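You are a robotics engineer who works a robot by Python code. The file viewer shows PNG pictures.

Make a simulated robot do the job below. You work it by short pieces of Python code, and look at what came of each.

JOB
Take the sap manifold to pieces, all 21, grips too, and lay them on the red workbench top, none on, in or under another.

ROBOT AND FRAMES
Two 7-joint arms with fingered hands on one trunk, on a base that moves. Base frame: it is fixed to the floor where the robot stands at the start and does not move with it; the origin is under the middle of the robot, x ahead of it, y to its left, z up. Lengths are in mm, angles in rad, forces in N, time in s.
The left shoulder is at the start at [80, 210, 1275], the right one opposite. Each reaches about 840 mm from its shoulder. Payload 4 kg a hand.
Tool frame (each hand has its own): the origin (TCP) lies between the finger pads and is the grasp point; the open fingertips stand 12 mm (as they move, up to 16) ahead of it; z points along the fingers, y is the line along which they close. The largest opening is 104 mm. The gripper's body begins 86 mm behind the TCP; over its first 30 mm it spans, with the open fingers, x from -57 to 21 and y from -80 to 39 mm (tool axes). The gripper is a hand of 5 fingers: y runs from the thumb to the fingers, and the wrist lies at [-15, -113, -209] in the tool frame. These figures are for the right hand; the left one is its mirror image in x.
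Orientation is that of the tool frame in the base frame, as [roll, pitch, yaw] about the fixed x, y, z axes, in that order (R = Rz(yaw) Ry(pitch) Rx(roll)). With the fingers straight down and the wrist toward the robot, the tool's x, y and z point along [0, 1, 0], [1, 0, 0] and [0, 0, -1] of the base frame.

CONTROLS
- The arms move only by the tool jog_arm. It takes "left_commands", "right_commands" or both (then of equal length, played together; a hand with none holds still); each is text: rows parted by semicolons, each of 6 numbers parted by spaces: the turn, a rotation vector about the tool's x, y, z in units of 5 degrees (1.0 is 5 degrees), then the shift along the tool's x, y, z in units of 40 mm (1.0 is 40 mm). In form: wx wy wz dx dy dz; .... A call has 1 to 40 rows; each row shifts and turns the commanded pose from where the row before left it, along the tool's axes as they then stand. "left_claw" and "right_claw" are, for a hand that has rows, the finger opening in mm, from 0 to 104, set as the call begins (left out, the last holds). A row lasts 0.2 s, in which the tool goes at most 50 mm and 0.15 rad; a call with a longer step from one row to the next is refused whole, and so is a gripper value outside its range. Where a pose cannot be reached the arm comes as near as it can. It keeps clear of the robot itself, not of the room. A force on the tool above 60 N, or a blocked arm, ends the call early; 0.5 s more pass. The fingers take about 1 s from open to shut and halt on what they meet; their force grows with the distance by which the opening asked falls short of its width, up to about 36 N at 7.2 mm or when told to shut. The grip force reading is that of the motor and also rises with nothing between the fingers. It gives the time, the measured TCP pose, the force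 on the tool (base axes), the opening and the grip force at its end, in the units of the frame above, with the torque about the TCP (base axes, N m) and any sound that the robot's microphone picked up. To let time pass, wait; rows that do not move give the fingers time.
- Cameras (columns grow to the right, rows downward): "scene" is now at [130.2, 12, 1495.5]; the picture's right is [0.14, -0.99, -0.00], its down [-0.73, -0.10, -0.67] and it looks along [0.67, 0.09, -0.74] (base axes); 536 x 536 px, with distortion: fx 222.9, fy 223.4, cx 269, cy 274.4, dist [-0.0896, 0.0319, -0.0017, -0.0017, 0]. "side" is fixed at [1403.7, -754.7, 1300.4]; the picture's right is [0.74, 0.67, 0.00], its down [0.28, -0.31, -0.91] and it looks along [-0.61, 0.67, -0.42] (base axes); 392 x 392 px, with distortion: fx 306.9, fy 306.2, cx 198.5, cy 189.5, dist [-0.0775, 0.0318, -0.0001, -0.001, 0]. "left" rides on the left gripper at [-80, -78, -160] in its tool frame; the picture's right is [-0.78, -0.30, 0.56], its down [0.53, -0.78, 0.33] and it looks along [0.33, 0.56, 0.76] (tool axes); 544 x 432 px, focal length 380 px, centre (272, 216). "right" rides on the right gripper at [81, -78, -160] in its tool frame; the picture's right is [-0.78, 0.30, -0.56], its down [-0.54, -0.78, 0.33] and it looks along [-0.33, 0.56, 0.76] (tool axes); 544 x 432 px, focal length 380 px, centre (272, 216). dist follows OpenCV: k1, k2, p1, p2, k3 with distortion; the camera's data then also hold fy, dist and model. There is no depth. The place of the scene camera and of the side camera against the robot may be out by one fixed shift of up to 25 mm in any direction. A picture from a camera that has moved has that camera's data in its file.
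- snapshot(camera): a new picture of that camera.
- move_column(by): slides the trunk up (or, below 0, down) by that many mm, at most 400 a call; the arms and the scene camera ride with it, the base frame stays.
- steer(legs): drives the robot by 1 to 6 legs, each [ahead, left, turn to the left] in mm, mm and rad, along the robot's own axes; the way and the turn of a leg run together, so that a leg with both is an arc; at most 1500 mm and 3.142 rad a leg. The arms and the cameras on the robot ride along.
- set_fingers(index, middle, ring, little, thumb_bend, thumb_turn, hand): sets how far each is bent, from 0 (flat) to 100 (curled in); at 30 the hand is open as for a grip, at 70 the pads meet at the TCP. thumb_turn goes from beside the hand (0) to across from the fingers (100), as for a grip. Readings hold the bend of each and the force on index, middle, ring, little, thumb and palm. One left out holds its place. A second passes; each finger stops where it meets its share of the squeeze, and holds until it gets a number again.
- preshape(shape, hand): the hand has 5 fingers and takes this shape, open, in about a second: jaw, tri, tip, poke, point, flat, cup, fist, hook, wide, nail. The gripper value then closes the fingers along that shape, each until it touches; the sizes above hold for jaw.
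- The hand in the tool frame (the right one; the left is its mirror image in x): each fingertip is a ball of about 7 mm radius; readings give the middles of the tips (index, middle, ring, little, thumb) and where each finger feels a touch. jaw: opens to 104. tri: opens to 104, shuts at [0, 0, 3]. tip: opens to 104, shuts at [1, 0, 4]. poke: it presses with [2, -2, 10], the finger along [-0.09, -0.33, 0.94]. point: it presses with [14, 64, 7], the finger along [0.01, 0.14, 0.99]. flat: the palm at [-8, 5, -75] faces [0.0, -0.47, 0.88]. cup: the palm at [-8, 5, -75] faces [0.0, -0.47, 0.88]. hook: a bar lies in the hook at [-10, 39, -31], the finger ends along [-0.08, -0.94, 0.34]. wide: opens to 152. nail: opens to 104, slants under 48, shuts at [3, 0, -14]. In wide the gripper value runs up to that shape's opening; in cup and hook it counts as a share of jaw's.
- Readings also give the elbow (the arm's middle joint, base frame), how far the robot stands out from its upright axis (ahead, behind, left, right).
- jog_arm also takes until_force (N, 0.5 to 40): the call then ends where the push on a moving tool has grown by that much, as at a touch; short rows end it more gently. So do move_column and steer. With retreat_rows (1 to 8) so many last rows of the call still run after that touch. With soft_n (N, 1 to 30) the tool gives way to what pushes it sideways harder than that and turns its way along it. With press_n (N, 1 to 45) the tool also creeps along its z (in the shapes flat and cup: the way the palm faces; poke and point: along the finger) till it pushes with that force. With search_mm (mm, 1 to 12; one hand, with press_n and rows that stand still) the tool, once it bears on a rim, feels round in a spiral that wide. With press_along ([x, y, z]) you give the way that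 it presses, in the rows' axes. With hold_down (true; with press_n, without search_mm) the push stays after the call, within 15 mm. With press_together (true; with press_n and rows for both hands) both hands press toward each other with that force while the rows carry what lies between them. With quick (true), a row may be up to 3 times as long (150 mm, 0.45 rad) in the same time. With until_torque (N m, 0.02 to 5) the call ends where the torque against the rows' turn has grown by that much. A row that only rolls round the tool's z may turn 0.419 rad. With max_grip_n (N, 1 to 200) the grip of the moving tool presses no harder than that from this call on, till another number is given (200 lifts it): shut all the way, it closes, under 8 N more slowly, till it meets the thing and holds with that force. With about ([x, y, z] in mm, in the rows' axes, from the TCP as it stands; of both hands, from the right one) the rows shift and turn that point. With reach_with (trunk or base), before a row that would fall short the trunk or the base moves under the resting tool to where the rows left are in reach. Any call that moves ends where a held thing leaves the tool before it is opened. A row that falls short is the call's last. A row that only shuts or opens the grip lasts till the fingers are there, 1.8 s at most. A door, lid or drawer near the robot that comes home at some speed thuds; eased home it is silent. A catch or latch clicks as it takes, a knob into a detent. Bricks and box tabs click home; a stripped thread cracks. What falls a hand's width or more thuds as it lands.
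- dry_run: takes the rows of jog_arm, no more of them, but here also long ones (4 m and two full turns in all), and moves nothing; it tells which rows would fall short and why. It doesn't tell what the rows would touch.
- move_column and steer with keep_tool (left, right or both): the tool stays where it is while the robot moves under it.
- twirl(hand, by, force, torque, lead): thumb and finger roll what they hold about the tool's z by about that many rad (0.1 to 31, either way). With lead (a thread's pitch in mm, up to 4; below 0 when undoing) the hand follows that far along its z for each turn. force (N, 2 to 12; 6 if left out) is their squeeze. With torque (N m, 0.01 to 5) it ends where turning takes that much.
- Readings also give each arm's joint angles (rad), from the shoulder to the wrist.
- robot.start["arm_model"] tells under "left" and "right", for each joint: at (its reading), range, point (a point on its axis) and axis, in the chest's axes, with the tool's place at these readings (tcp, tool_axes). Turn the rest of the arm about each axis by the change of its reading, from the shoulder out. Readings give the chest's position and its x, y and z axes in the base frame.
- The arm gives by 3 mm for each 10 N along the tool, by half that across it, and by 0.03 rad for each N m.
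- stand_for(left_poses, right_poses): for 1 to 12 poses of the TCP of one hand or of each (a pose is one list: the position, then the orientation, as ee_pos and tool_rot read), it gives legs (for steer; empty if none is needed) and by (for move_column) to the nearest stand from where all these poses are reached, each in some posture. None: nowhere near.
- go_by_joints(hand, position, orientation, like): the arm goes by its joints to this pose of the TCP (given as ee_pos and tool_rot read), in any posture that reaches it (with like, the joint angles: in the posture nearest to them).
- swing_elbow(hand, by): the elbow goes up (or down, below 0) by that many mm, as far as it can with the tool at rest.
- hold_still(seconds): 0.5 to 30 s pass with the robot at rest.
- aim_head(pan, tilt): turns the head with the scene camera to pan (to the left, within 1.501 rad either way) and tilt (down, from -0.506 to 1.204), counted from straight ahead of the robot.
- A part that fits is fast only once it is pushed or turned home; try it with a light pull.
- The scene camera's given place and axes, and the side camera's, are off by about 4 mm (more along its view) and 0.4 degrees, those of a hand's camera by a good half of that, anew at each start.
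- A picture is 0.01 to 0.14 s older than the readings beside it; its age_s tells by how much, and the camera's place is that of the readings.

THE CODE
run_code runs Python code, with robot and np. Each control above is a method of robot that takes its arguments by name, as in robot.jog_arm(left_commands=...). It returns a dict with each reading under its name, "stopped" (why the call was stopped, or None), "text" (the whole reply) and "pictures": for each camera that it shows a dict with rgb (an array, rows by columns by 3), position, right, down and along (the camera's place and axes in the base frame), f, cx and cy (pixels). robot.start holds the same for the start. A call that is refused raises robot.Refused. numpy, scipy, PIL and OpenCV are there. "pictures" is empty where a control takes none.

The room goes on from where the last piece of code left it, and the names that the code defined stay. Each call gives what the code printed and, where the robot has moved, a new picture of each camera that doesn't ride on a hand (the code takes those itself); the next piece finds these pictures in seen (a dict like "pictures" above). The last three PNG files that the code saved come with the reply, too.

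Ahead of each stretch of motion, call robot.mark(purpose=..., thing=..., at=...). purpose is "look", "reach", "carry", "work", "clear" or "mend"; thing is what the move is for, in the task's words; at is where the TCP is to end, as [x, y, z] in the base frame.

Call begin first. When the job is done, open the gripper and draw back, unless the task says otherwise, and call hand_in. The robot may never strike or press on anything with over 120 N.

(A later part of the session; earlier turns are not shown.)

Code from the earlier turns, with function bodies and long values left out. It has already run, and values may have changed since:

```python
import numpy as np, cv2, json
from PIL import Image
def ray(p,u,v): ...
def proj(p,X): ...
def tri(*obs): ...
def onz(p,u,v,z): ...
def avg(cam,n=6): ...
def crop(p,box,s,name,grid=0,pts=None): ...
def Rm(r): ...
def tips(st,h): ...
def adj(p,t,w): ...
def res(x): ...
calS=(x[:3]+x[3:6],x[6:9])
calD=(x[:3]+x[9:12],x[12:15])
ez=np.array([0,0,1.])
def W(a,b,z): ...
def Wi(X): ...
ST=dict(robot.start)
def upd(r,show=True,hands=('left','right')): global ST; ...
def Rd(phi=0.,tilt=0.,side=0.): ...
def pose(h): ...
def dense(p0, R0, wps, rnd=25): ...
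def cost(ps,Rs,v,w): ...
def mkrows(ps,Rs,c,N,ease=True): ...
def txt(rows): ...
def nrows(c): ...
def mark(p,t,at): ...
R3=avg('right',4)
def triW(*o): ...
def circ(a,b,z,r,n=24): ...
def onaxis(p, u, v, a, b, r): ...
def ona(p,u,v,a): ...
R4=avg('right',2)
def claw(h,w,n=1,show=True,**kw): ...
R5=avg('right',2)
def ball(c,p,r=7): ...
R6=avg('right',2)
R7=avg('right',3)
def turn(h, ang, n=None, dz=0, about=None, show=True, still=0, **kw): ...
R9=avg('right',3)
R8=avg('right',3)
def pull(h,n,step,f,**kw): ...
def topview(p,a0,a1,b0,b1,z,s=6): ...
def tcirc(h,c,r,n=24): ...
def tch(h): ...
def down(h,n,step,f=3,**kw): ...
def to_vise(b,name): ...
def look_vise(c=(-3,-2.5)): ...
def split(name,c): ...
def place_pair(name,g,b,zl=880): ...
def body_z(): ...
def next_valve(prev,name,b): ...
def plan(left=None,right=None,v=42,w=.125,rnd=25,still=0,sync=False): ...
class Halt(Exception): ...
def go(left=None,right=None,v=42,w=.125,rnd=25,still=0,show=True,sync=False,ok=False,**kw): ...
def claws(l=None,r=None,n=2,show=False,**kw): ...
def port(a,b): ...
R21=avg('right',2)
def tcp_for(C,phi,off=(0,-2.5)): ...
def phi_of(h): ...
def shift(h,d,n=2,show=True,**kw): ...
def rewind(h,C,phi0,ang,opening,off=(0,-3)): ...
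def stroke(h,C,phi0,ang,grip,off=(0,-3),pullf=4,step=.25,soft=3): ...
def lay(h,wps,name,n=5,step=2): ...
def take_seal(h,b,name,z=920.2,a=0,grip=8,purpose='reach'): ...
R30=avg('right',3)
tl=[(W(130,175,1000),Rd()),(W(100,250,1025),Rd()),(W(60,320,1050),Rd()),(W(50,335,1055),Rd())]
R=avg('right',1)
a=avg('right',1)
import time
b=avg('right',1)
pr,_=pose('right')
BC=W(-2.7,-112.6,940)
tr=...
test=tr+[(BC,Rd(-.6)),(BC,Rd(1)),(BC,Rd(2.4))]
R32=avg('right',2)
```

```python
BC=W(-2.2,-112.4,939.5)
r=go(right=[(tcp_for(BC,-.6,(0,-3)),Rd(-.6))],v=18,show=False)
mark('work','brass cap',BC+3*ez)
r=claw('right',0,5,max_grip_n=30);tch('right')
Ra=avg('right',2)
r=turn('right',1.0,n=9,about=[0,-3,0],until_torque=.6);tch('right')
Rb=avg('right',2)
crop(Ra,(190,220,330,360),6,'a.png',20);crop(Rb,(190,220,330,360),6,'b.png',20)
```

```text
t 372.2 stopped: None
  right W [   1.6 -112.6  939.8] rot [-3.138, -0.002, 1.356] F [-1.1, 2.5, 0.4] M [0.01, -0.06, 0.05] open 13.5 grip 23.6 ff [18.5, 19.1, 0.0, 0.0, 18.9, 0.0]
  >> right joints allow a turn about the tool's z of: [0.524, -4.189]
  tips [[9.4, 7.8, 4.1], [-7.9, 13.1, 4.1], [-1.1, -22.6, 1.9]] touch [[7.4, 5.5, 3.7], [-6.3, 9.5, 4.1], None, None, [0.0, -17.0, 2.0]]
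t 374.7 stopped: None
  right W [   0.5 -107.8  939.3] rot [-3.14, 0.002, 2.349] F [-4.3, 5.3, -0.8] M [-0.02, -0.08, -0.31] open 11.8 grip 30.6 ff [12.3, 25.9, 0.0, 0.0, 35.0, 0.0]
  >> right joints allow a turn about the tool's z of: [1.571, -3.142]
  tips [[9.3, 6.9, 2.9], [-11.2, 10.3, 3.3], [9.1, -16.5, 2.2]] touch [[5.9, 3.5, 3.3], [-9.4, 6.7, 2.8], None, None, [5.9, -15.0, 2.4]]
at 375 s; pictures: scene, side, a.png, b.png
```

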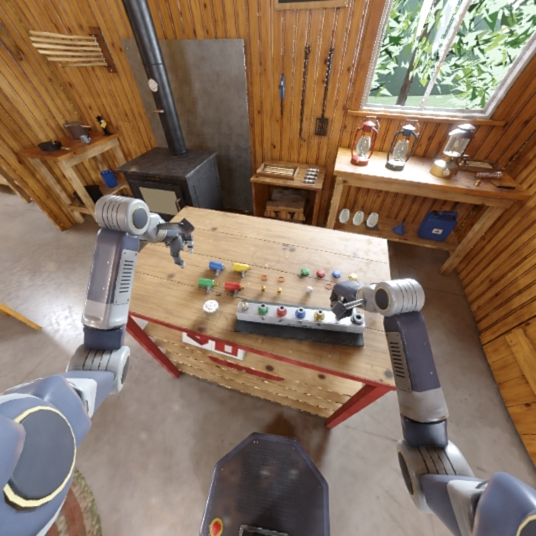

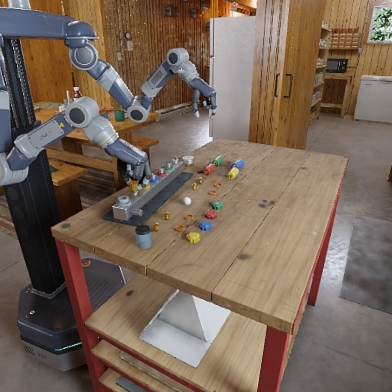

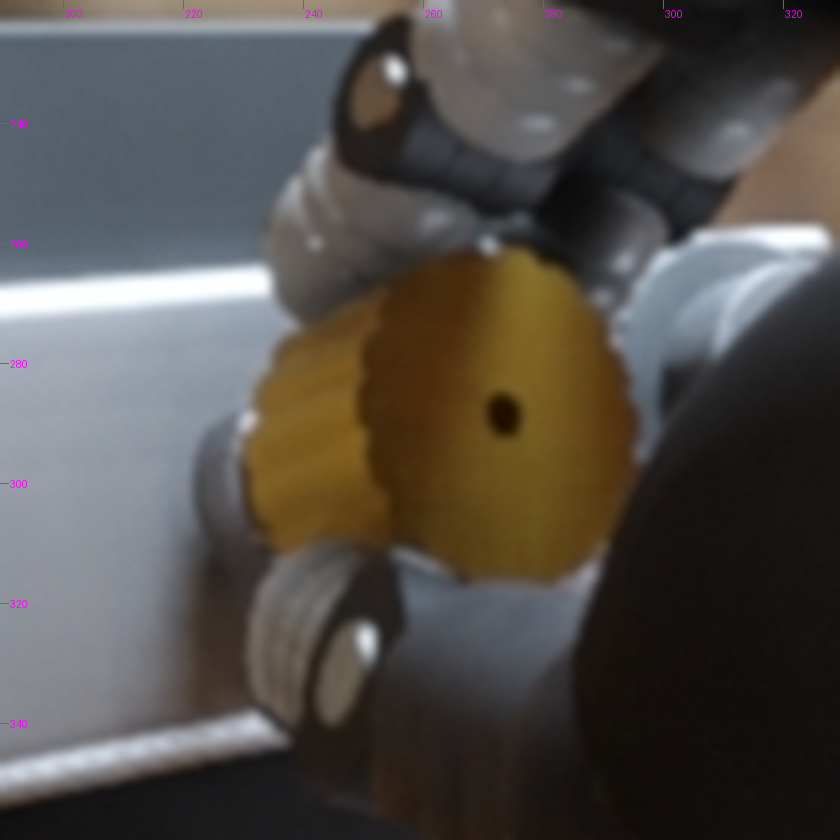

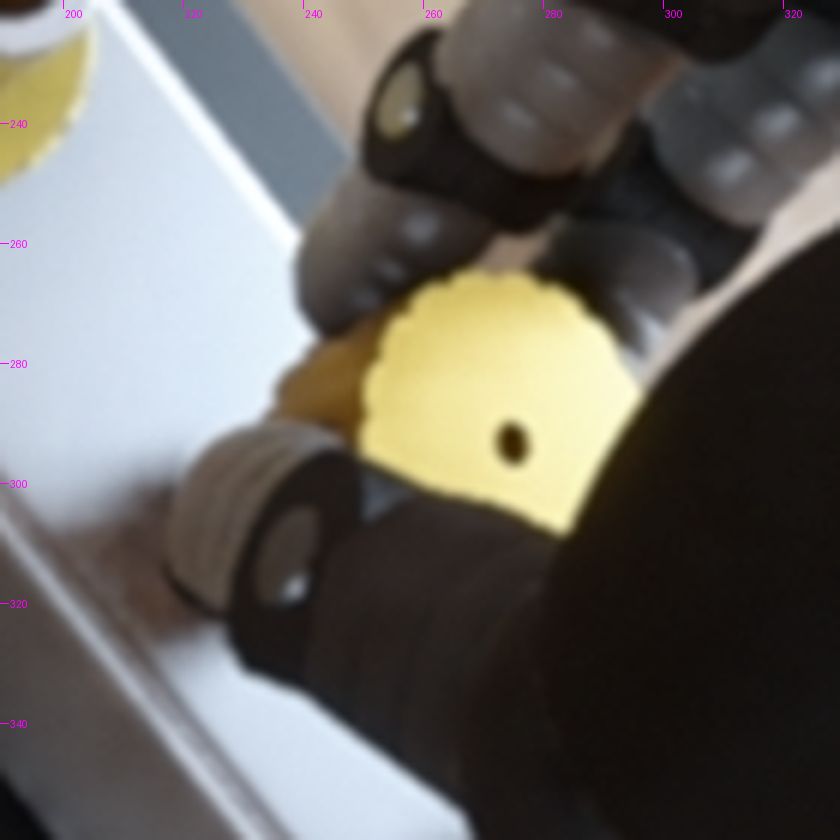

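```python
def captop(p,z=947,s=10):
    im=topview(p,-22,18,-132,-92,z,s)
    g=cv2.GaussianBlur(im.astype(np.float32).sum(2),(0,0),4)
    c=g[140:260,140:260];bl=cv2.GaussianBlur(g,(0,0),20)[140:260,140:260]
    i,j=np.unravel_index(np.argmin(c/bl),c.shape);i+=140;j+=140
    M=np.float32([[1,0,200-j],[0,1,200-i]]);return cv2.warpAffine(im,M,(400,400))
ims=[]
for n,p in dict(R3=R3,R4=R4,R5=R5,R7=R7,R9=R9,R8=R8,R30=R30,R32=R32,Ra=Ra,Rb=Rb).items():
    im=captop(p)
    pol=cv2.warpPolar(im,(180,1440),(200,200),180,cv2.WARP_POLAR_LINEAR+cv2.INTER_CUBIC)
    strip=np.ascontiguousarray(pol[:,95:175].transpose(1,0,2));cv2.putText(strip,n,(5,20),0,.7,(255,0,255),2);ims.append(strip)
Image.fromarray(np.vstack(ims)).save('a.png')
```

```text
at 375 s; pictures: a.png
```

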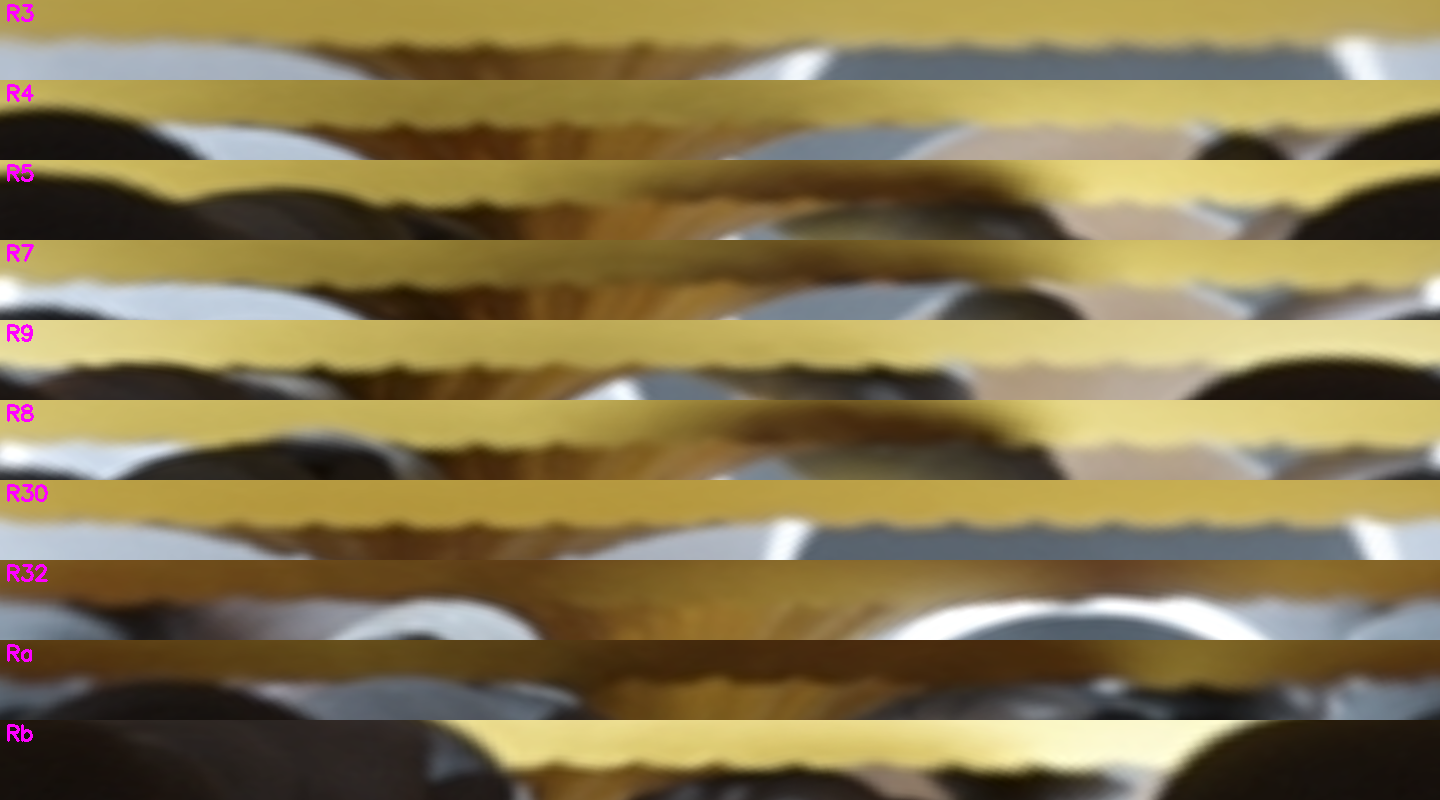

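```python
def knurl(ps):
    ims=[]
    for n,p in ps.items():
        im=captop(p)
        pol=cv2.warpPolar(im,(180,1440),(200,200),180,cv2.WARP_POLAR_LINEAR+cv2.INTER_CUBIC)
        strip=np.ascontiguousarray(pol[:,95:175].transpose(1,0,2));cv2.putText(strip,n,(5,20),0,.7,(255,0,255),2);ims.append(strip)
    Image.fromarray(np.vstack(ims)).save('a.png')
mark('work','brass cap',BC+3*ez)
r=turn('right',.4,n=5,about=[-1,-4.5,0],until_torque=.25);tch('right')
Rc=avg('right',2)
knurl(dict(R30=R30,Rb=Rb,Rc=Rc));crop(Rc,(190,220,330,360),6,'b.png',20)
```

```text
t 376.2 stopped: None
  right W [  -0.2 -101.6  940.6] rot [3.138, -0.001, 2.763] F [-4.6, 14.5, 1.2] M [0.0, 0.0, -0.04] open 1.0 grip 29.8 ff [0.1, 14.8, 0.0, 0.0, 0.0, 0.0]
  >> right joints allow a turn about the tool's z of: [1.92, -2.793]
  tips [[8.3, -1.8, 2.5], [-8.5, 7.0, 4.4], [13.8, -2.0, -1.5]] touch [None, [-8.0, 3.1, 4.2], None, None, None]
at 376 s; pictures: scene, side, a.png, b.png
```

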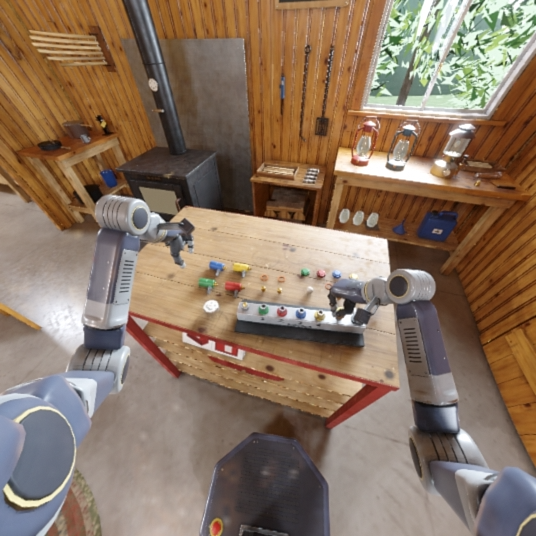

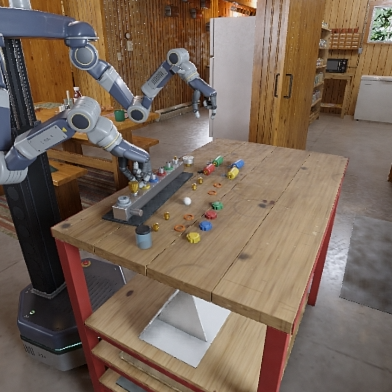

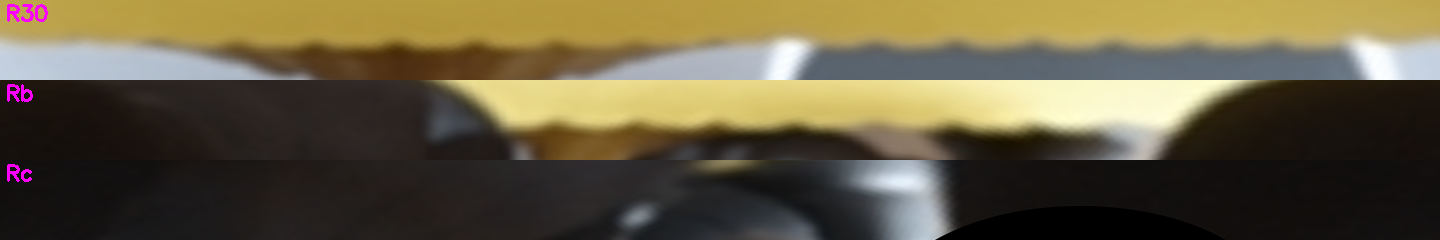

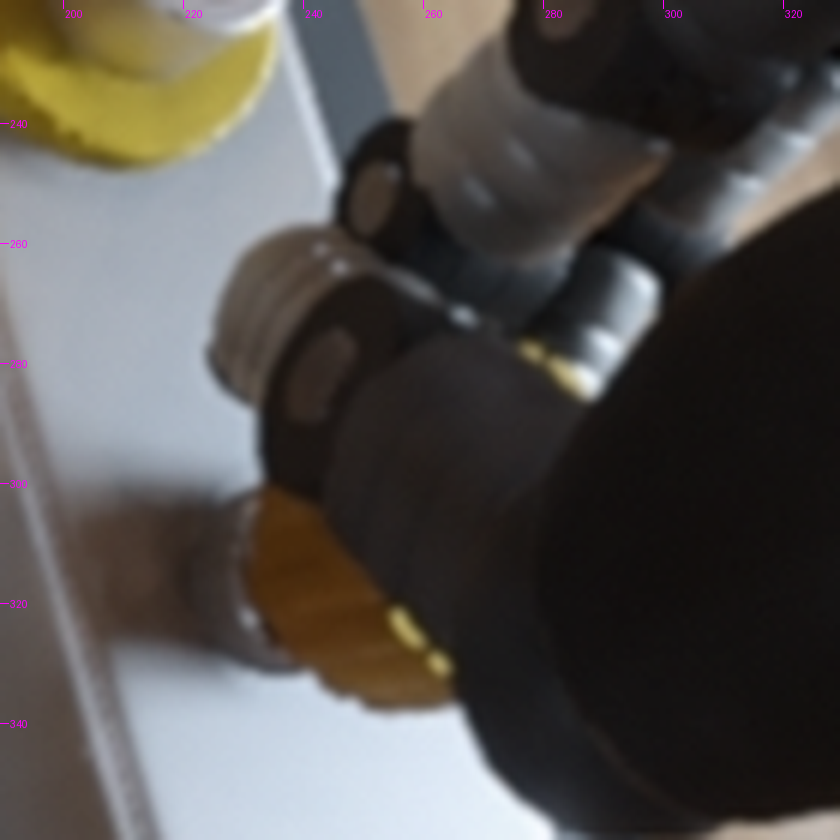

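```python
mark('mend','brass cap',BC+22*ez)
p,_=pose('right')
r=go(right=[(p+1*ez,None),(tcp_for(BC,.8,(0,-3))+22*ez,Rd(.8))],right_claw=44,v=10,ok=True)
Rd_=avg('right',3)
knurl(dict(R30=R30,Rb=Rb,Rd=Rd_));crop(Rd_,(150,200,350,400),5,'b.png',20,circ(-2.2,-112.4,947,13))
D21=adj(avg('side',6),*calD);crop(D21,(115,170,155,205),24,'c.png',10)
```

```text
t 378.1 stopped: None
  right W [  -1.2 -116.7  960.6] rot [-3.139, 0.004, 2.738] F [0.6, 0.4, -0.1] M [-0.02, -0.01, 0.03] open 44.5 grip 0.0 ff [0.0, 0.0, 0.1, 0.0, 0.1, 0.1]
  >> right joints allow a turn about the tool's z of: [1.745, -2.793]
at 378 s; pictures: scene, side, a.png, b.png, c.png
```

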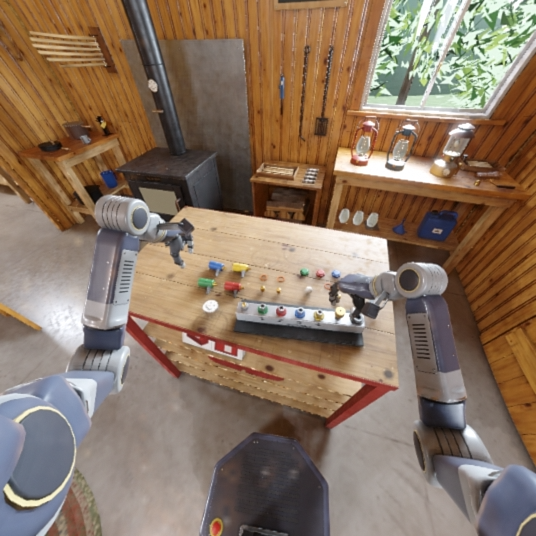

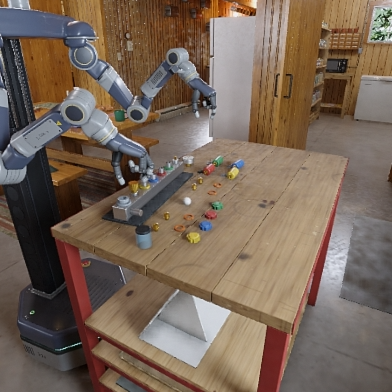

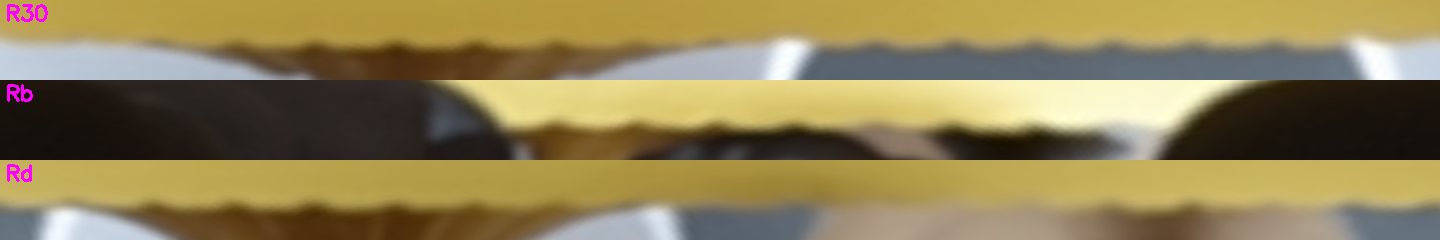

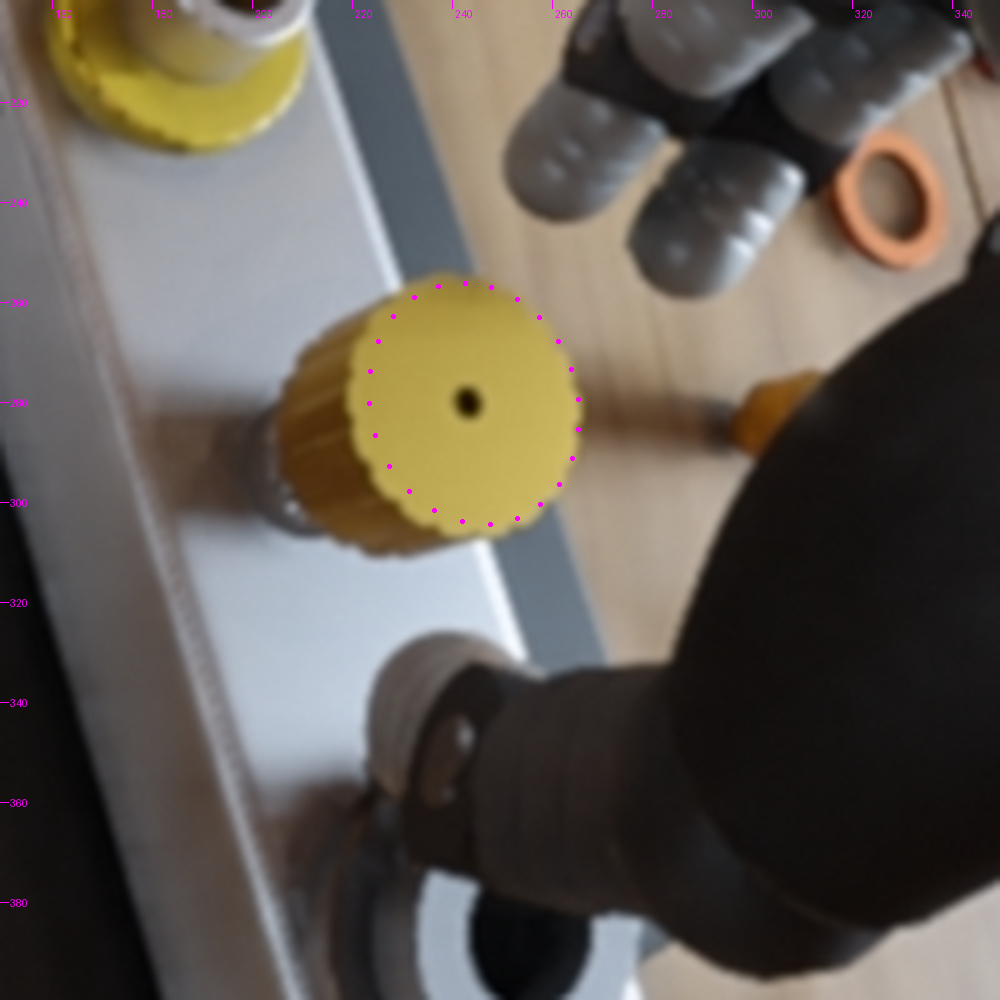

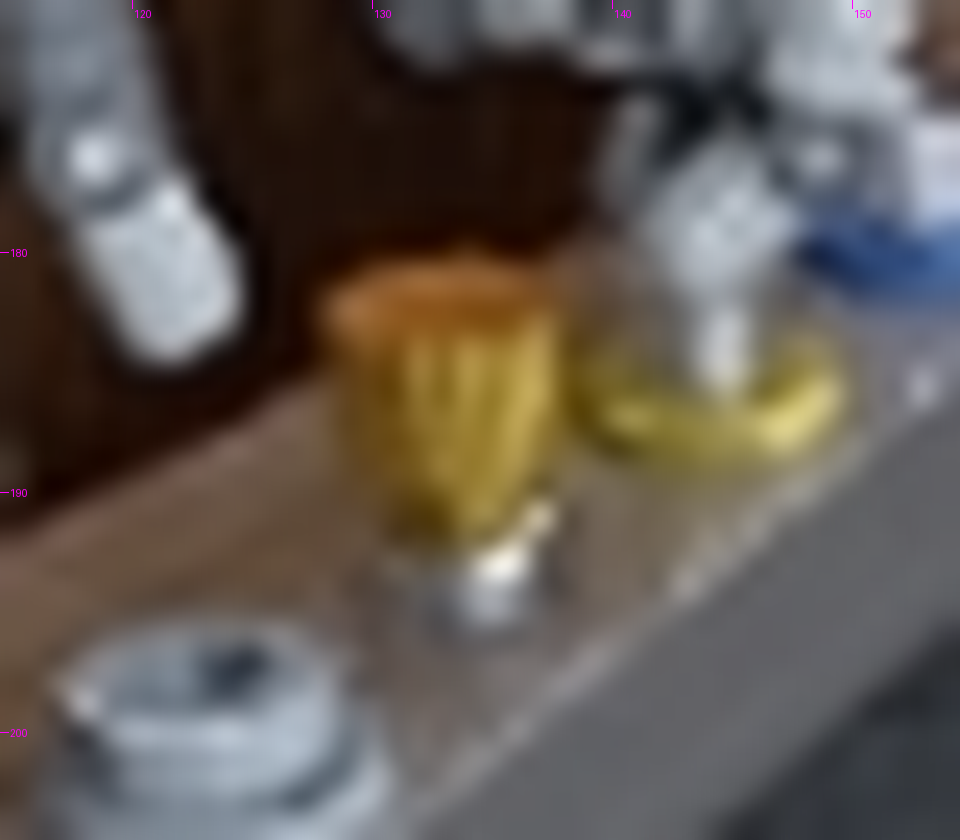

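```python
BC=W(-2.6,-112.2,939.5)
mark('work','brass cap',BC)
r=go(right=[(tcp_for(BC,.8,(0,-3))+10*ez,Rd(.8)),(tcp_for(BC,.8,(0,-3)),Rd(.8))],v=18,show=False)
r=claw('right',0,4,max_grip_n=22);tch('right')
r=turn('right',-.7,n=7,about=[0,-4,0],until_torque=.27);tch('right')
Re=avg('right',2)
knurl(dict(R30=R30,Rd=Rd_,Re=Re));crop(Re,(190,220,330,360),6,'b.png',20)
```

```text
t 381.4 stopped: None
  right W [  -1.3 -111.4  940.7] rot [3.138, -0.005, 2.755] F [-1.6, 1.7, 0.3] M [0.01, 0.03, 0.04] open 14.7 grip 21.7 ff [11.6, 9.5, 0.0, 0.0, 20.1, 0.0]
  >> right joints allow a turn about the tool's z of: [1.92, -2.793]
  tips [[8.3, 11.9, 3.8], [-10.1, 11.5, 3.2], [0.6, -22.4, 3.2]] touch [[7.1, 7.8, 3.4], [-7.9, 8.6, 3.1], None, None, [-1.6, -17.1, 3.3]]
t 383.6 stopped: stopped in row 7 (right hand): the torque grew by the amount asked; the commanded pose is now the measured one
  right W [   0.5 -111.4  939.2] rot [-3.136, -0.012, 2.188] F [1.0, -1.3, 1.4] M [0.03, -0.04, 0.22] open 13.5 grip 22.3 ff [20.6, 16.7, 0.0, 0.0, 21.8, 0.0]
  >> right joints allow a turn about the tool's z of: [1.396, -3.316]
  >> stopped in row 7 (right hand): the torque grew by the amount asked; the commanded pose is now the measured one
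  tips [[10.8, 9.4, 4.3], [-7.1, 12.8, 3.5], [-3.8, -20.8, 2.6]] touch [[7.9, 7.5, 3.8], [-4.2, 7.7, 3.7], None, None, [-3.8, -15.8, 2.2]]
at 384 s; pictures: scene, side, a.png, b.png
```

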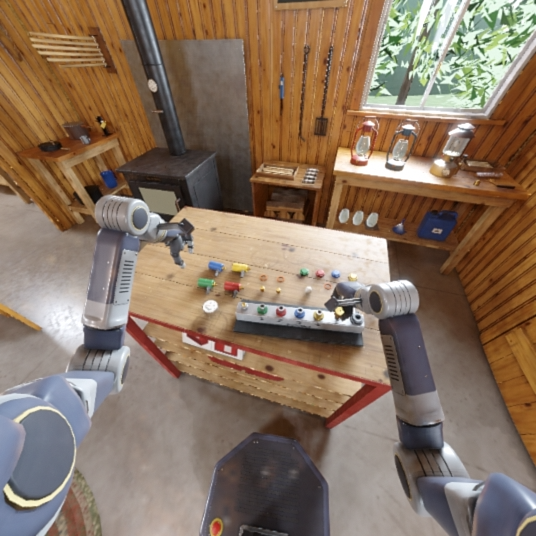

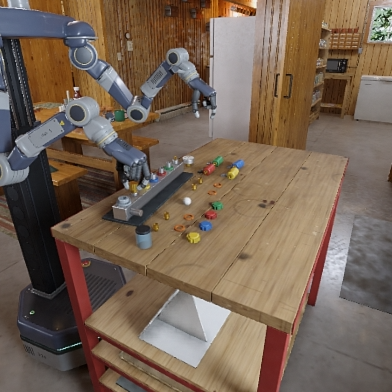

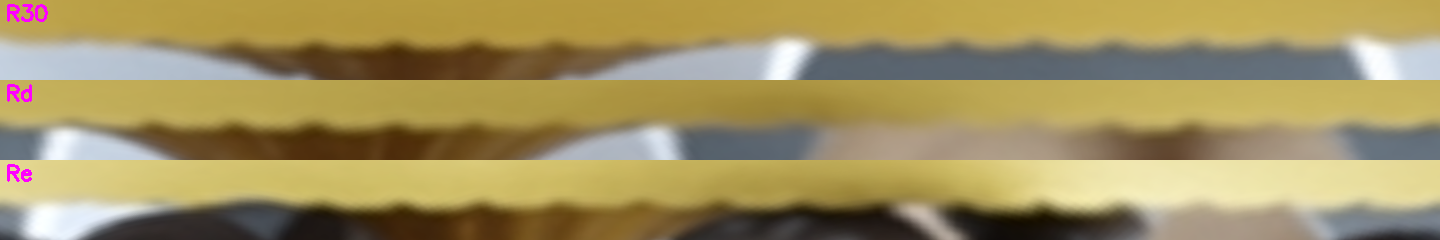

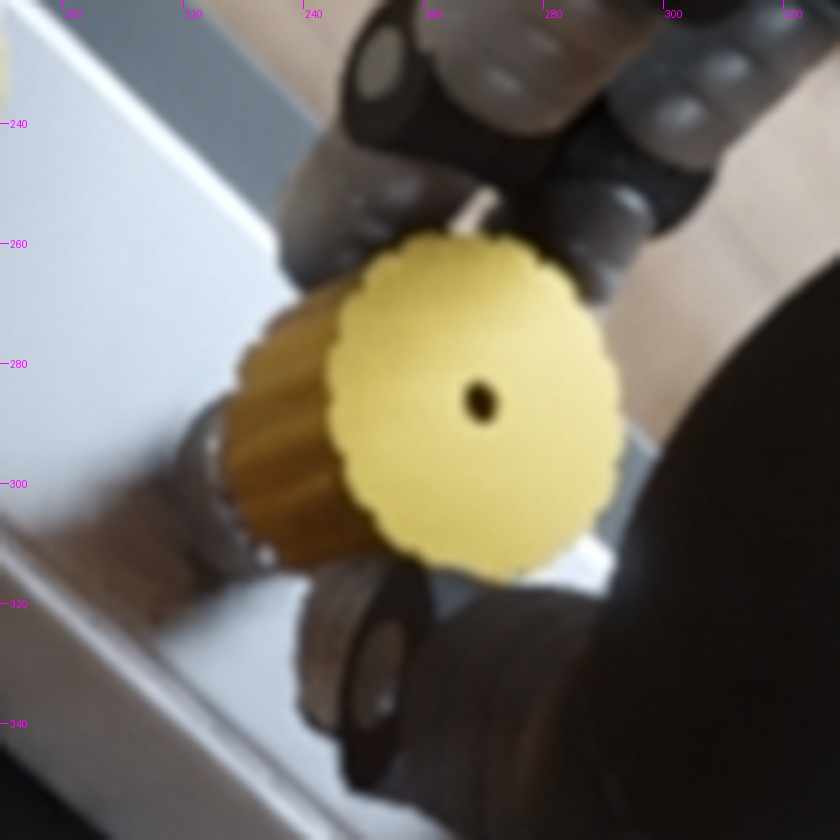

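```python
mark('work','brass cap',BC)
r=turn('right',.95,n=8,about=[0,-4,0],press_n=12,max_grip_n=26);tch('right')
Rf=avg('right',2)
knurl(dict(R30=R30,Re=Re,Rf=Rf));crop(Rf,(190,220,330,360),6,'b.png',20)
```

```text
t 385.7 stopped: None
  right W [   0.5 -109.4  937.7] rot [3.13, 0.001, 3.122] F [7.5, 0.5, 10.5] M [0.0, 0.06, -0.07] open 14.4 grip 26.3 ff [17.4, 19.5, 0.0, 0.0, 25.3, 0.1]
  >> right joints allow a turn about the tool's z of: [2.269, -2.443]
  tips [[4.1, 12.3, 4.0], [-9.9, 7.1, 1.0], [13.0, -18.7, 1.8]] touch [[3.6, 7.7, 4.2], [-7.5, 4.4, 0.5], None, None, [9.7, -15.6, 1.5]]
at 386 s; pictures: scene, side, a.png, b.png
```

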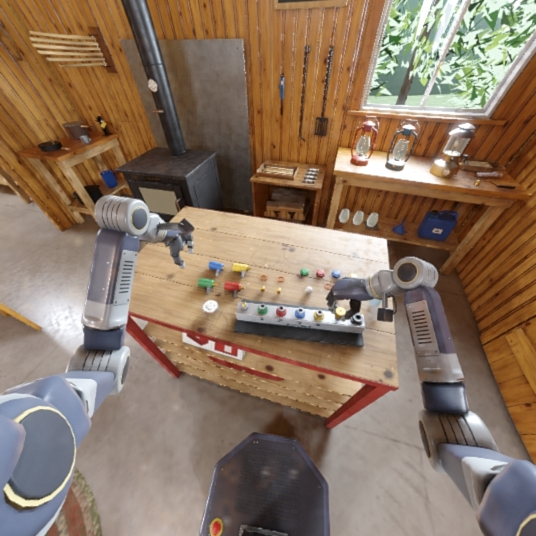

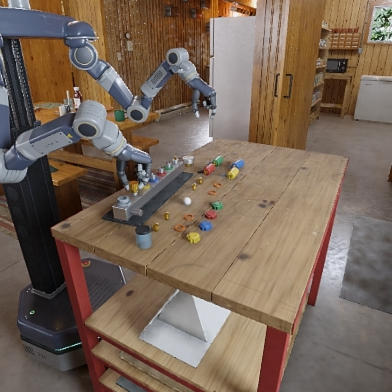

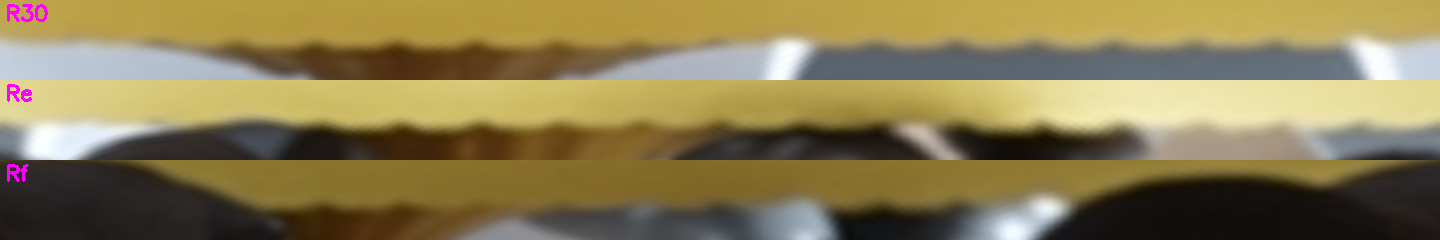

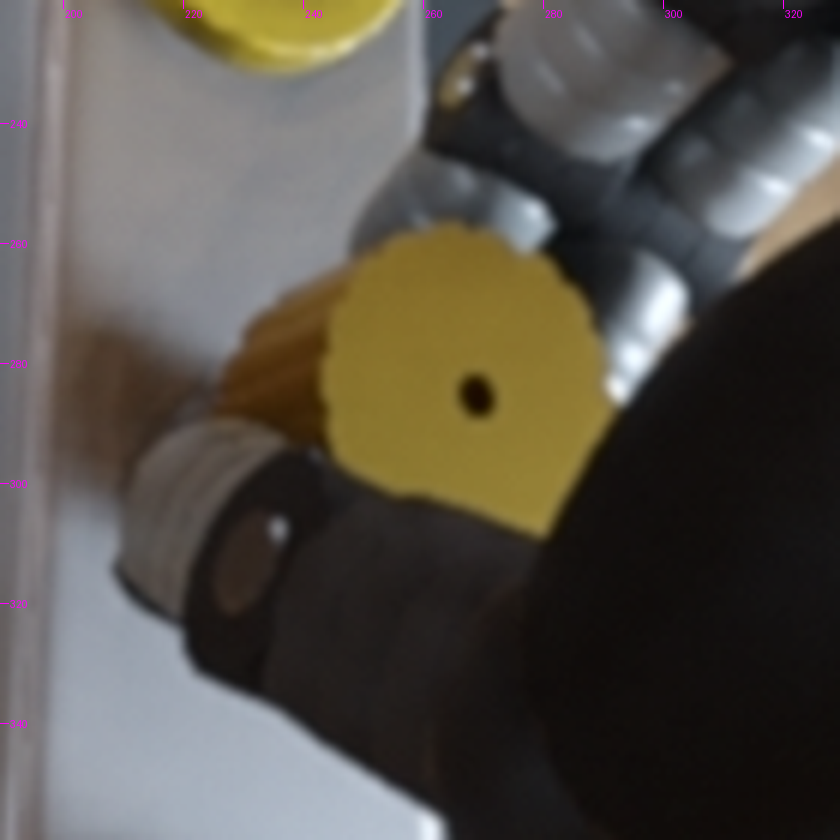

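```python
print(ST['text'] if 'text' in ST else ST.keys())
S=adj(avg('side'),*calD); Sc=adj(avg('scene'),*calS); Rr=avg('right')
from PIL import Image
Image.fromarray(np.uint8(Rr['rgb'])).resize((1088,864),Image.LANCZOS).save('r.png')
Image.fromarray(np.uint8(S['rgb'])).resize((1176,1176),Image.LANCZOS).save('s.png')
Image.fromarray(np.uint8(Sc['rgb'])).resize((1072,1072),Image.LANCZOS).save('c.png')
```

```text
time_s: 385.7
left_ee_pos: [632.5, 123.4, 1055.1]
left_tool_rot: [3.14, -0.002, 1.95]
left_contact_force: [0.0, -0.1, 0.6]
left_moment: [0.0, 0.01, 0.02]
left_opening: 43.4
left_grip_force: 0.1
left_shape: tip
left_bend: [52.0, 93.0, 95.0, 97.0, 52.0, 100.0]
left_finger forces: [0.1, 0.0, 0.0, 0.0, 0.0, 0.0]
left_fingertips: [[-0.1, 28.8, 4.5], [8.9, -3.8, -47.0], [25.0, -6.9, -55.1], [36.3, -8.1, -61.9], [0.5, -29.1, 3.3]]
left_joint angles: [0.714, 0.789, -0.597, 1.696, 0.482, -1.66, 0.099]
left_elbow: [310.2, 54.1, 1049.2]
right_ee_pos: [750.2, -306.4, 937.7]
right_tool_rot: [3.13, 0.001, 3.122]
right_contact_force: [7.5, 0.5, 10.5]
right_moment: [0.0, 0.06, -0.07]
right_opening: 14.4
right_grip_force: 26.3
right_shape: tri
right_bend: [66.0, 71.0, 100.0, 100.0, 60.0, 95.0]
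right_finger forces: [17.4, 19.5, 0.0, 0.0, 25.3, 0.1]
right_fingertips: [[4.1, 12.3, 4.0], [-9.9, 7.1, 1.0], [-25.0, -5.0, -65.9], [-37.0, -5.3, -70.4], [13.0, -18.7, 1.8]]
right_touch: [[3.6, 7.7, 4.2], [-7.5, 4.4, 0.5], -, -, [9.7, -15.6, 1.5]]
right_joint angles: [0.611, 0.599, -0.709, 1.501, 0.949, -1.56, -0.909]
right_elbow: [533.8, -570.8, 1017.5]
right joints allow a turn about the tool's z of: [2.269, -2.443]
trunk travel left (down, up): [-650.0, 190.0]
robot x, y, heading: [227.4, -353.8, 0.381]
stands out: [601.0, 270.0, 414.0, 372.0]
chest position: [233.4, -353.5, 1273.7]
chest axes: [[0.9299, 0.3677, -0.0029], [-0.3677, 0.9299, -0.0003], [0.0026, 0.0013, 1.0]]
head pan, tilt: [0.14, 0.831]
at 386 s; pictures: r.png, s.png, c.png
```

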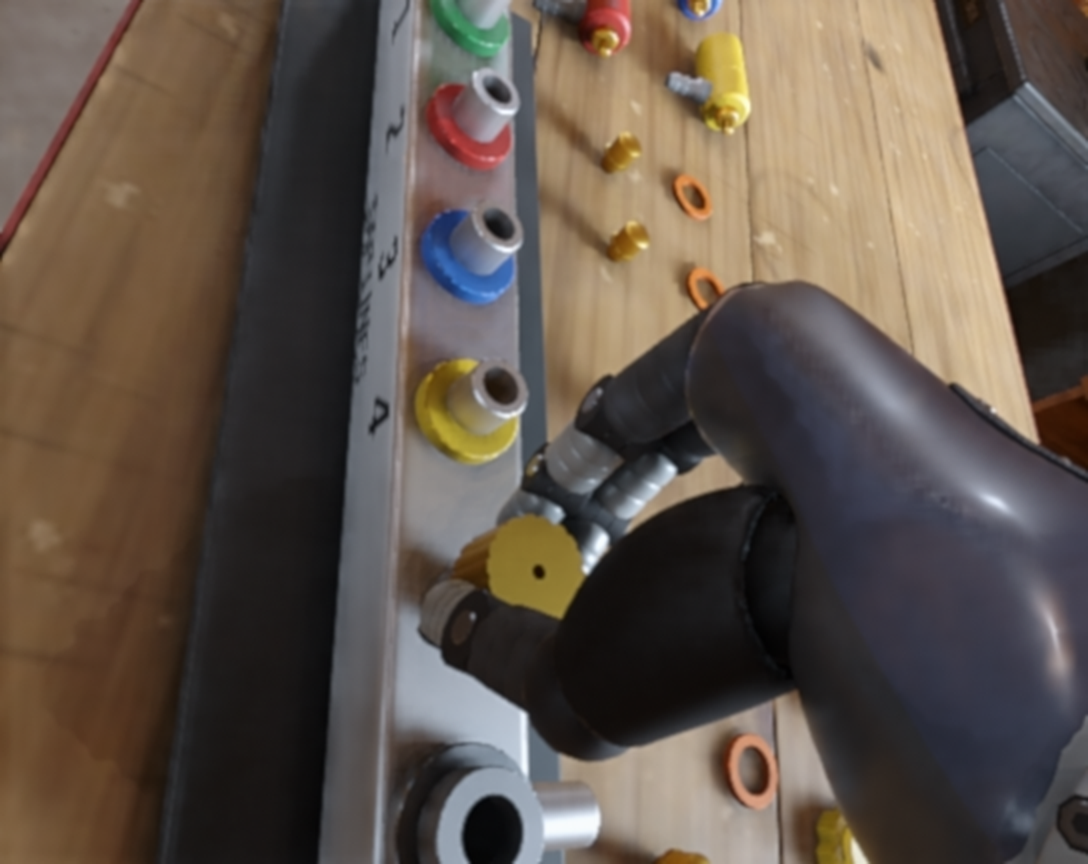

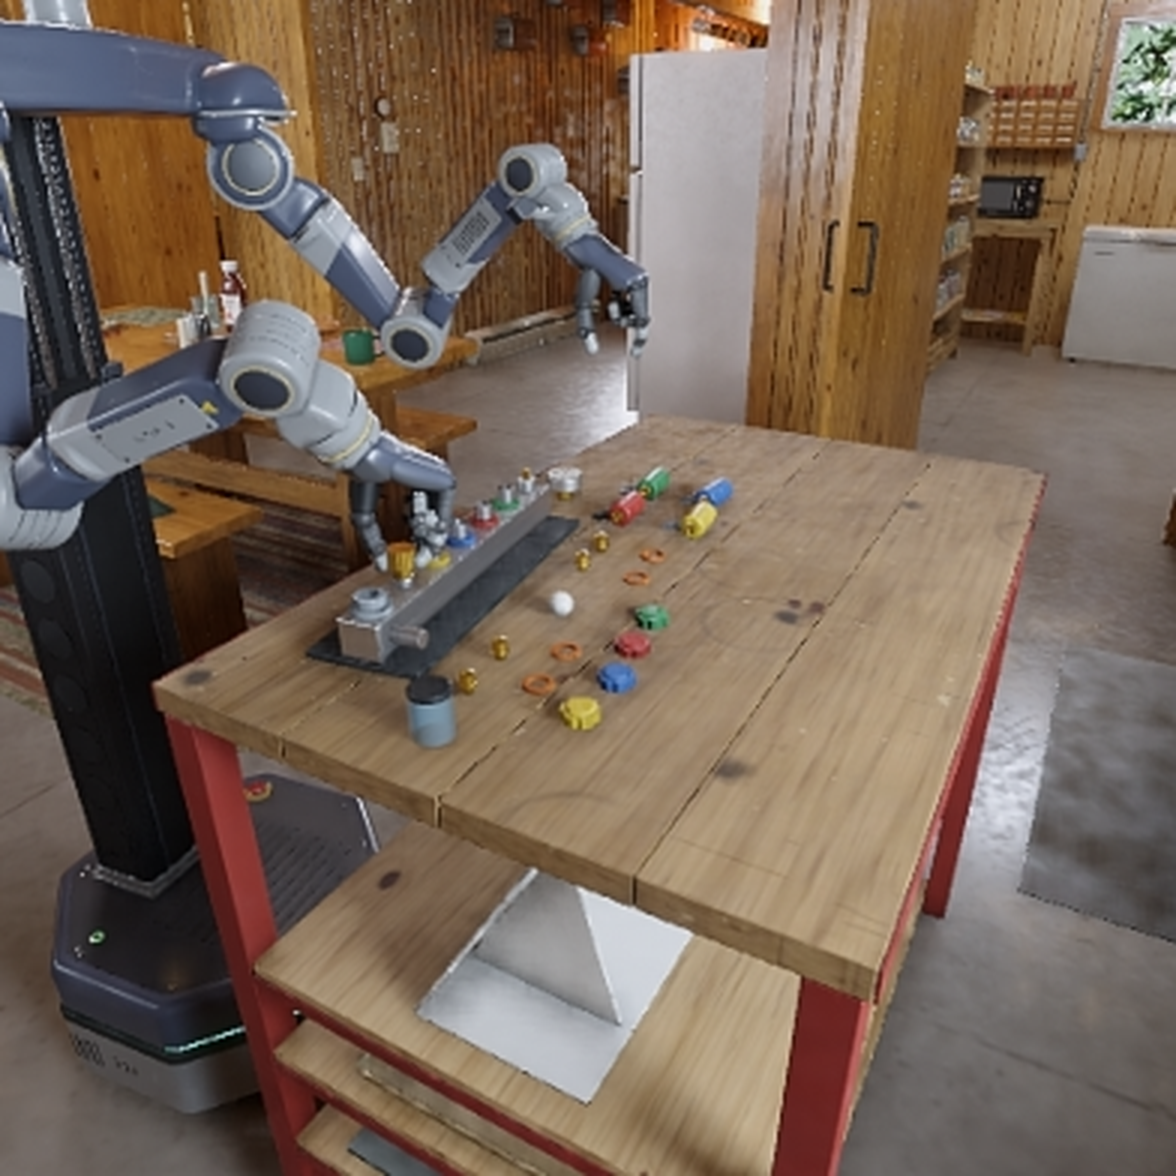

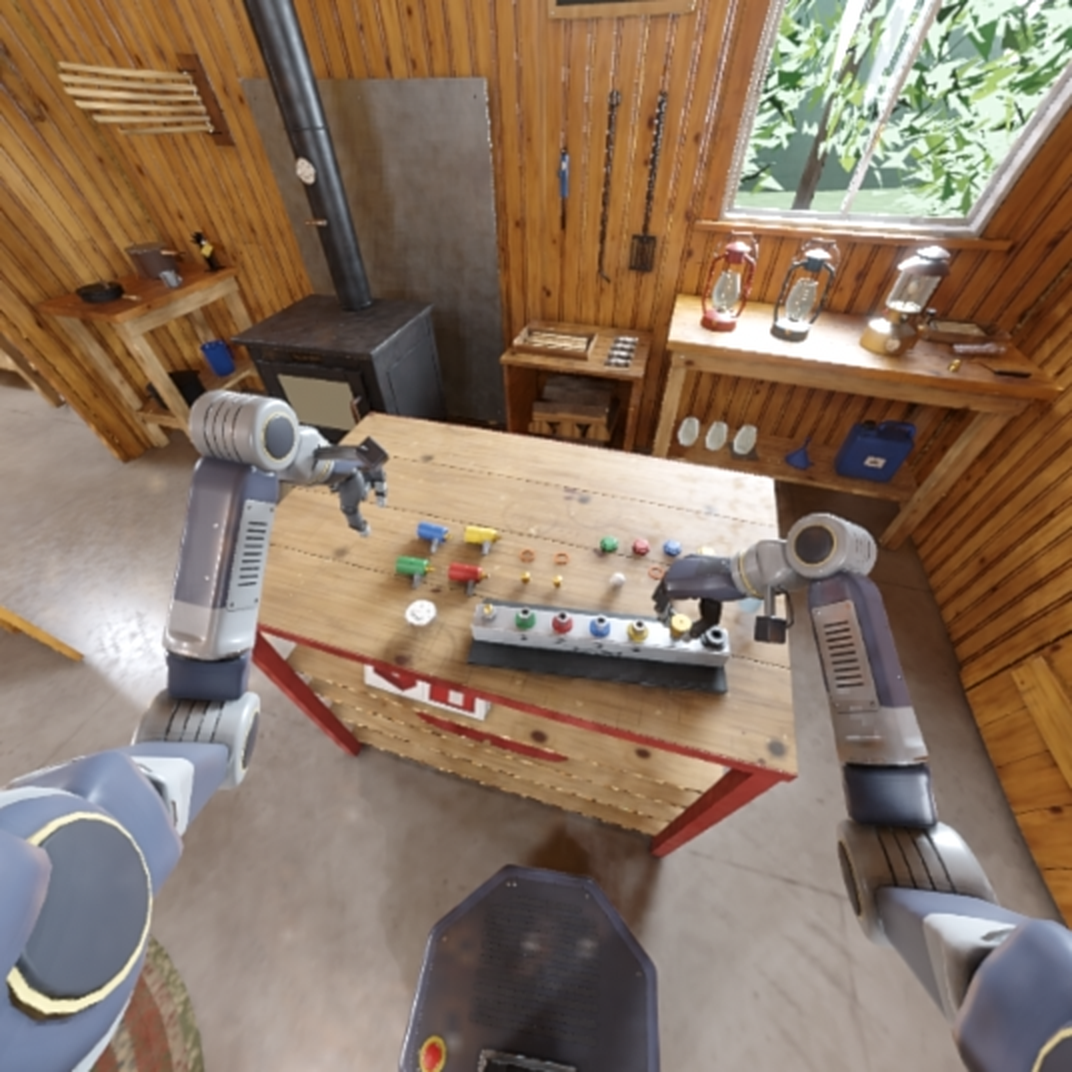

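```python
pics={k:v for k,v in list(globals().items()) if isinstance(v,dict) and 'rgb' in v}
for k,v in pics.items():
    print(k, v['rgb'].shape, np.round(Wi(np.array(v['position'])),0), np.round(v['along'],2))
import os
print(sorted(os.listdir('.'))[:100])
```

```text
S0 (536, 536, 3) [-457.  417. 1496.] [ 0.67  0.09 -0.74]
D0 (392, 392, 3) [ 440. -769. 1300.] [-0.61  0.67 -0.42]
R0 (432, 544, 3) [-320.   48. 1316.] [ 0.55 -0.33 -0.76]
L0 (432, 544, 3) [ -80.  300. 1351.] [ 0.55  0.34 -0.76]
a (432, 544, 3) [  46.   50. 1034.] [ 0.64 -0.1  -0.76]
b (432, 544, 3) [  46.   50. 1034.] [ 0.64 -0.1  -0.76]
S1 (536, 536, 3) [-455.  403. 1478.] [ 0.66  0.1  -0.74]
D1 (392, 392, 3) [ 443. -784. 1285.] [-0.61  0.67 -0.42]
R2 (432, 544, 3) [-108. -244. 1316.] [ 0.64 -0.11 -0.76]
L2 (432, 544, 3) [  22.   79. 1351.] [ 0.39  0.52 -0.76]
S2 (536, 536, 3) [-370.   50. 1496.] [ 0.58  0.33 -0.74]
R3 (432, 544, 3) [ -80.  -33. 1178.] [ 0.64 -0.11 -0.76]
L3 (432, 544, 3) [ -79.   87. 1175.] [ 0.39  0.52 -0.76]
R4 (432, 544, 3) [ -78.  -32. 1099.] [ 0.64 -0.1  -0.76]
L4 (432, 544, 3) [ -78.   88. 1108.] [ 0.4   0.52 -0.76]
R5 (432, 544, 3) [ -78.  -32. 1098.] [ 0.64 -0.1  -0.76]
R6 (432, 544, 3) [-118. -144. 1099.] [ 0.36  0.53 -0.77]
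D6 (392, 392, 3) [ 443. -784. 1285.] [-0.61  0.67 -0.42]
R7 (432, 544, 3) [ -78.  -35. 1098.] [ 0.64 -0.1  -0.76]
D7 (392, 392, 3) [ 443. -784. 1285.] [-0.61  0.67 -0.42]
R8 (432, 544, 3) [ -84.  -35. 1104.] [ 0.64 -0.08 -0.77]
D8 (392, 392, 3) [ 443. -784. 1285.] [-0.61  0.67 -0.42]
R9 (432, 544, 3) [-112.  -96. 1098.] [ 0.57  0.3  -0.76]
R10 (432, 544, 3) [ -78.   25. 1177.] [ 0.64 -0.1  -0.76]
R11 (432, 544, 3) [ -78.   25. 1177.] [ 0.64 -0.1  -0.76]
L11 (432, 544, 3) [ -76.   85. 1109.] [ 0.39  0.52 -0.76]
L12 (432, 544, 3) [ -31.   61. 1110.] [ 0.1   0.64 -0.76]
L13 (432, 544, 3) [   4.   57. 1110.] [-0.1   0.64 -0.76]
L14 (432, 544, 3) [  46.  135. 1228.] [ 0.63 -0.08 -0.77]
R14 (432, 544, 3) [  44.  -65. 1207.] [ 0.4   0.49 -0.77]
D14 (392, 392, 3) [ 443. -784. 1285.] [-0.61  0.67 -0.42]
S14 (536, 536, 3) [-368.   38. 1478.] [ 0.58  0.34 -0.74]
L15 (432, 544, 3) [  46.   84. 1172.] [ 0.63 -0.08 -0.77]
R15 (432, 544, 3) [  46.  -89. 1228.] [ 0.4   0.49 -0.77]
L16 (432, 544, 3) [ 121.  259. 1032.] [ 0.39  0.52 -0.76]
R16 (432, 544, 3) [ 132.  -50. 1031.] [ 0.64 -0.1  -0.76]
R17 (432, 544, 3) [ -79.   83. 1168.] [ 0.64 -0.11 -0.76]
R18 (432, 544, 3) [ -77.   79. 1179.] [ 0.64 -0.1  -0.76]
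Lv (432, 544, 3) [  46.  117. 1206.] [ 0.63 -0.08 -0.78]
Rv (432, 544, 3) [  47.  -63. 1208.] [ 0.4   0.49 -0.78]
L (432, 544, 3) [ -80.  -25. 1106.] [ 0.39  0.52 -0.76]
S (392, 392, 3) [ 443. -784. 1285.] [-0.61  0.67 -0.42]
L20 (432, 544, 3) [-104.  132. 1161.] [ 0.59  0.27 -0.76]
R20 (432, 544, 3) [ -81.   22. 1155.] [ 0.64 -0.1  -0.76]
D20 (392, 392, 3) [ 443. -784. 1285.] [-0.61  0.67 -0.42]
R21 (432, 544, 3) [  30. -109. 1038.] [ 0.64 -0.1  -0.76]
D21 (392, 392, 3) [ 443. -784. 1285.] [-0.61  0.67 -0.42]
D22 (392, 392, 3) [ 443. -784. 1285.] [-0.61  0.67 -0.42]
R22 (432, 544, 3) [ -77.   79. 1121.] [ 0.64 -0.1  -0.76]
R23 (432, 544, 3) [ -79.   24. 1107.] [ 0.64 -0.11 -0.76]
R24 (432, 544, 3) [ -78.   78. 1106.] [ 0.64 -0.1  -0.76]
R (432, 544, 3) [  46.   50. 1034.] [ 0.64 -0.1  -0.76]
R30 (432, 544, 3) [ -77.  -87. 1148.] [ 0.64 -0.1  -0.76]
R31 (432, 544, 3) [ -76.  -88. 1127.] [ 0.64 -0.1  -0.76]
D31 (392, 392, 3) [ 443. -784. 1285.] [-0.61  0.67 -0.42]
R32 (432, 544, 3) [ -19.   -5. 1121.] [ 0.47 -0.45 -0.76]
Ra (432, 544, 3) [ -18.   -4. 1100.] [ 0.47 -0.44 -0.76]
Rb (432, 544, 3) [-103.  -64. 1098.] [ 0.63  0.15 -0.76]
Rc (432, 544, 3) [-113. -104. 1100.] [ 0.52  0.4  -0.76]
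Rd_ (432, 544, 3) [-113. -117. 1122.] [ 0.53  0.38 -0.76]
Re (432, 544, 3) [ -93.  -54. 1100.] [ 0.64  0.06 -0.77]
Rf (432, 544, 3) [-103. -152. 1096.] [ 0.35  0.56 -0.76]
Sc (536, 536, 3) [-368.   38. 1478.] [ 0.58  0.33 -0.74]
Rr (432, 544, 3) [-103. -152. 1096.] [ 0.35  0.56 -0.76]
['.link', '.mark', '.new', '.shown', 'a.png', 'b.png', 'c.png', 'now.json', 'pics', 'printed.txt', 'r.png', 's.png']
at 386 s; pictures: none, as the robot has not moved
```

```python
def big(p,name,s=2):
    im=Image.fromarray(np.uint8(np.clip(p['rgb'],0,255))); im.resize((im.width*s,im.height*s),Image.LANCZOS).save(name)
big(R6,'a.png'); big(R30,'b.png'); big(R21,'c.png')
```

```text
at 386 s; pictures: a.png, b.png, c.png
```

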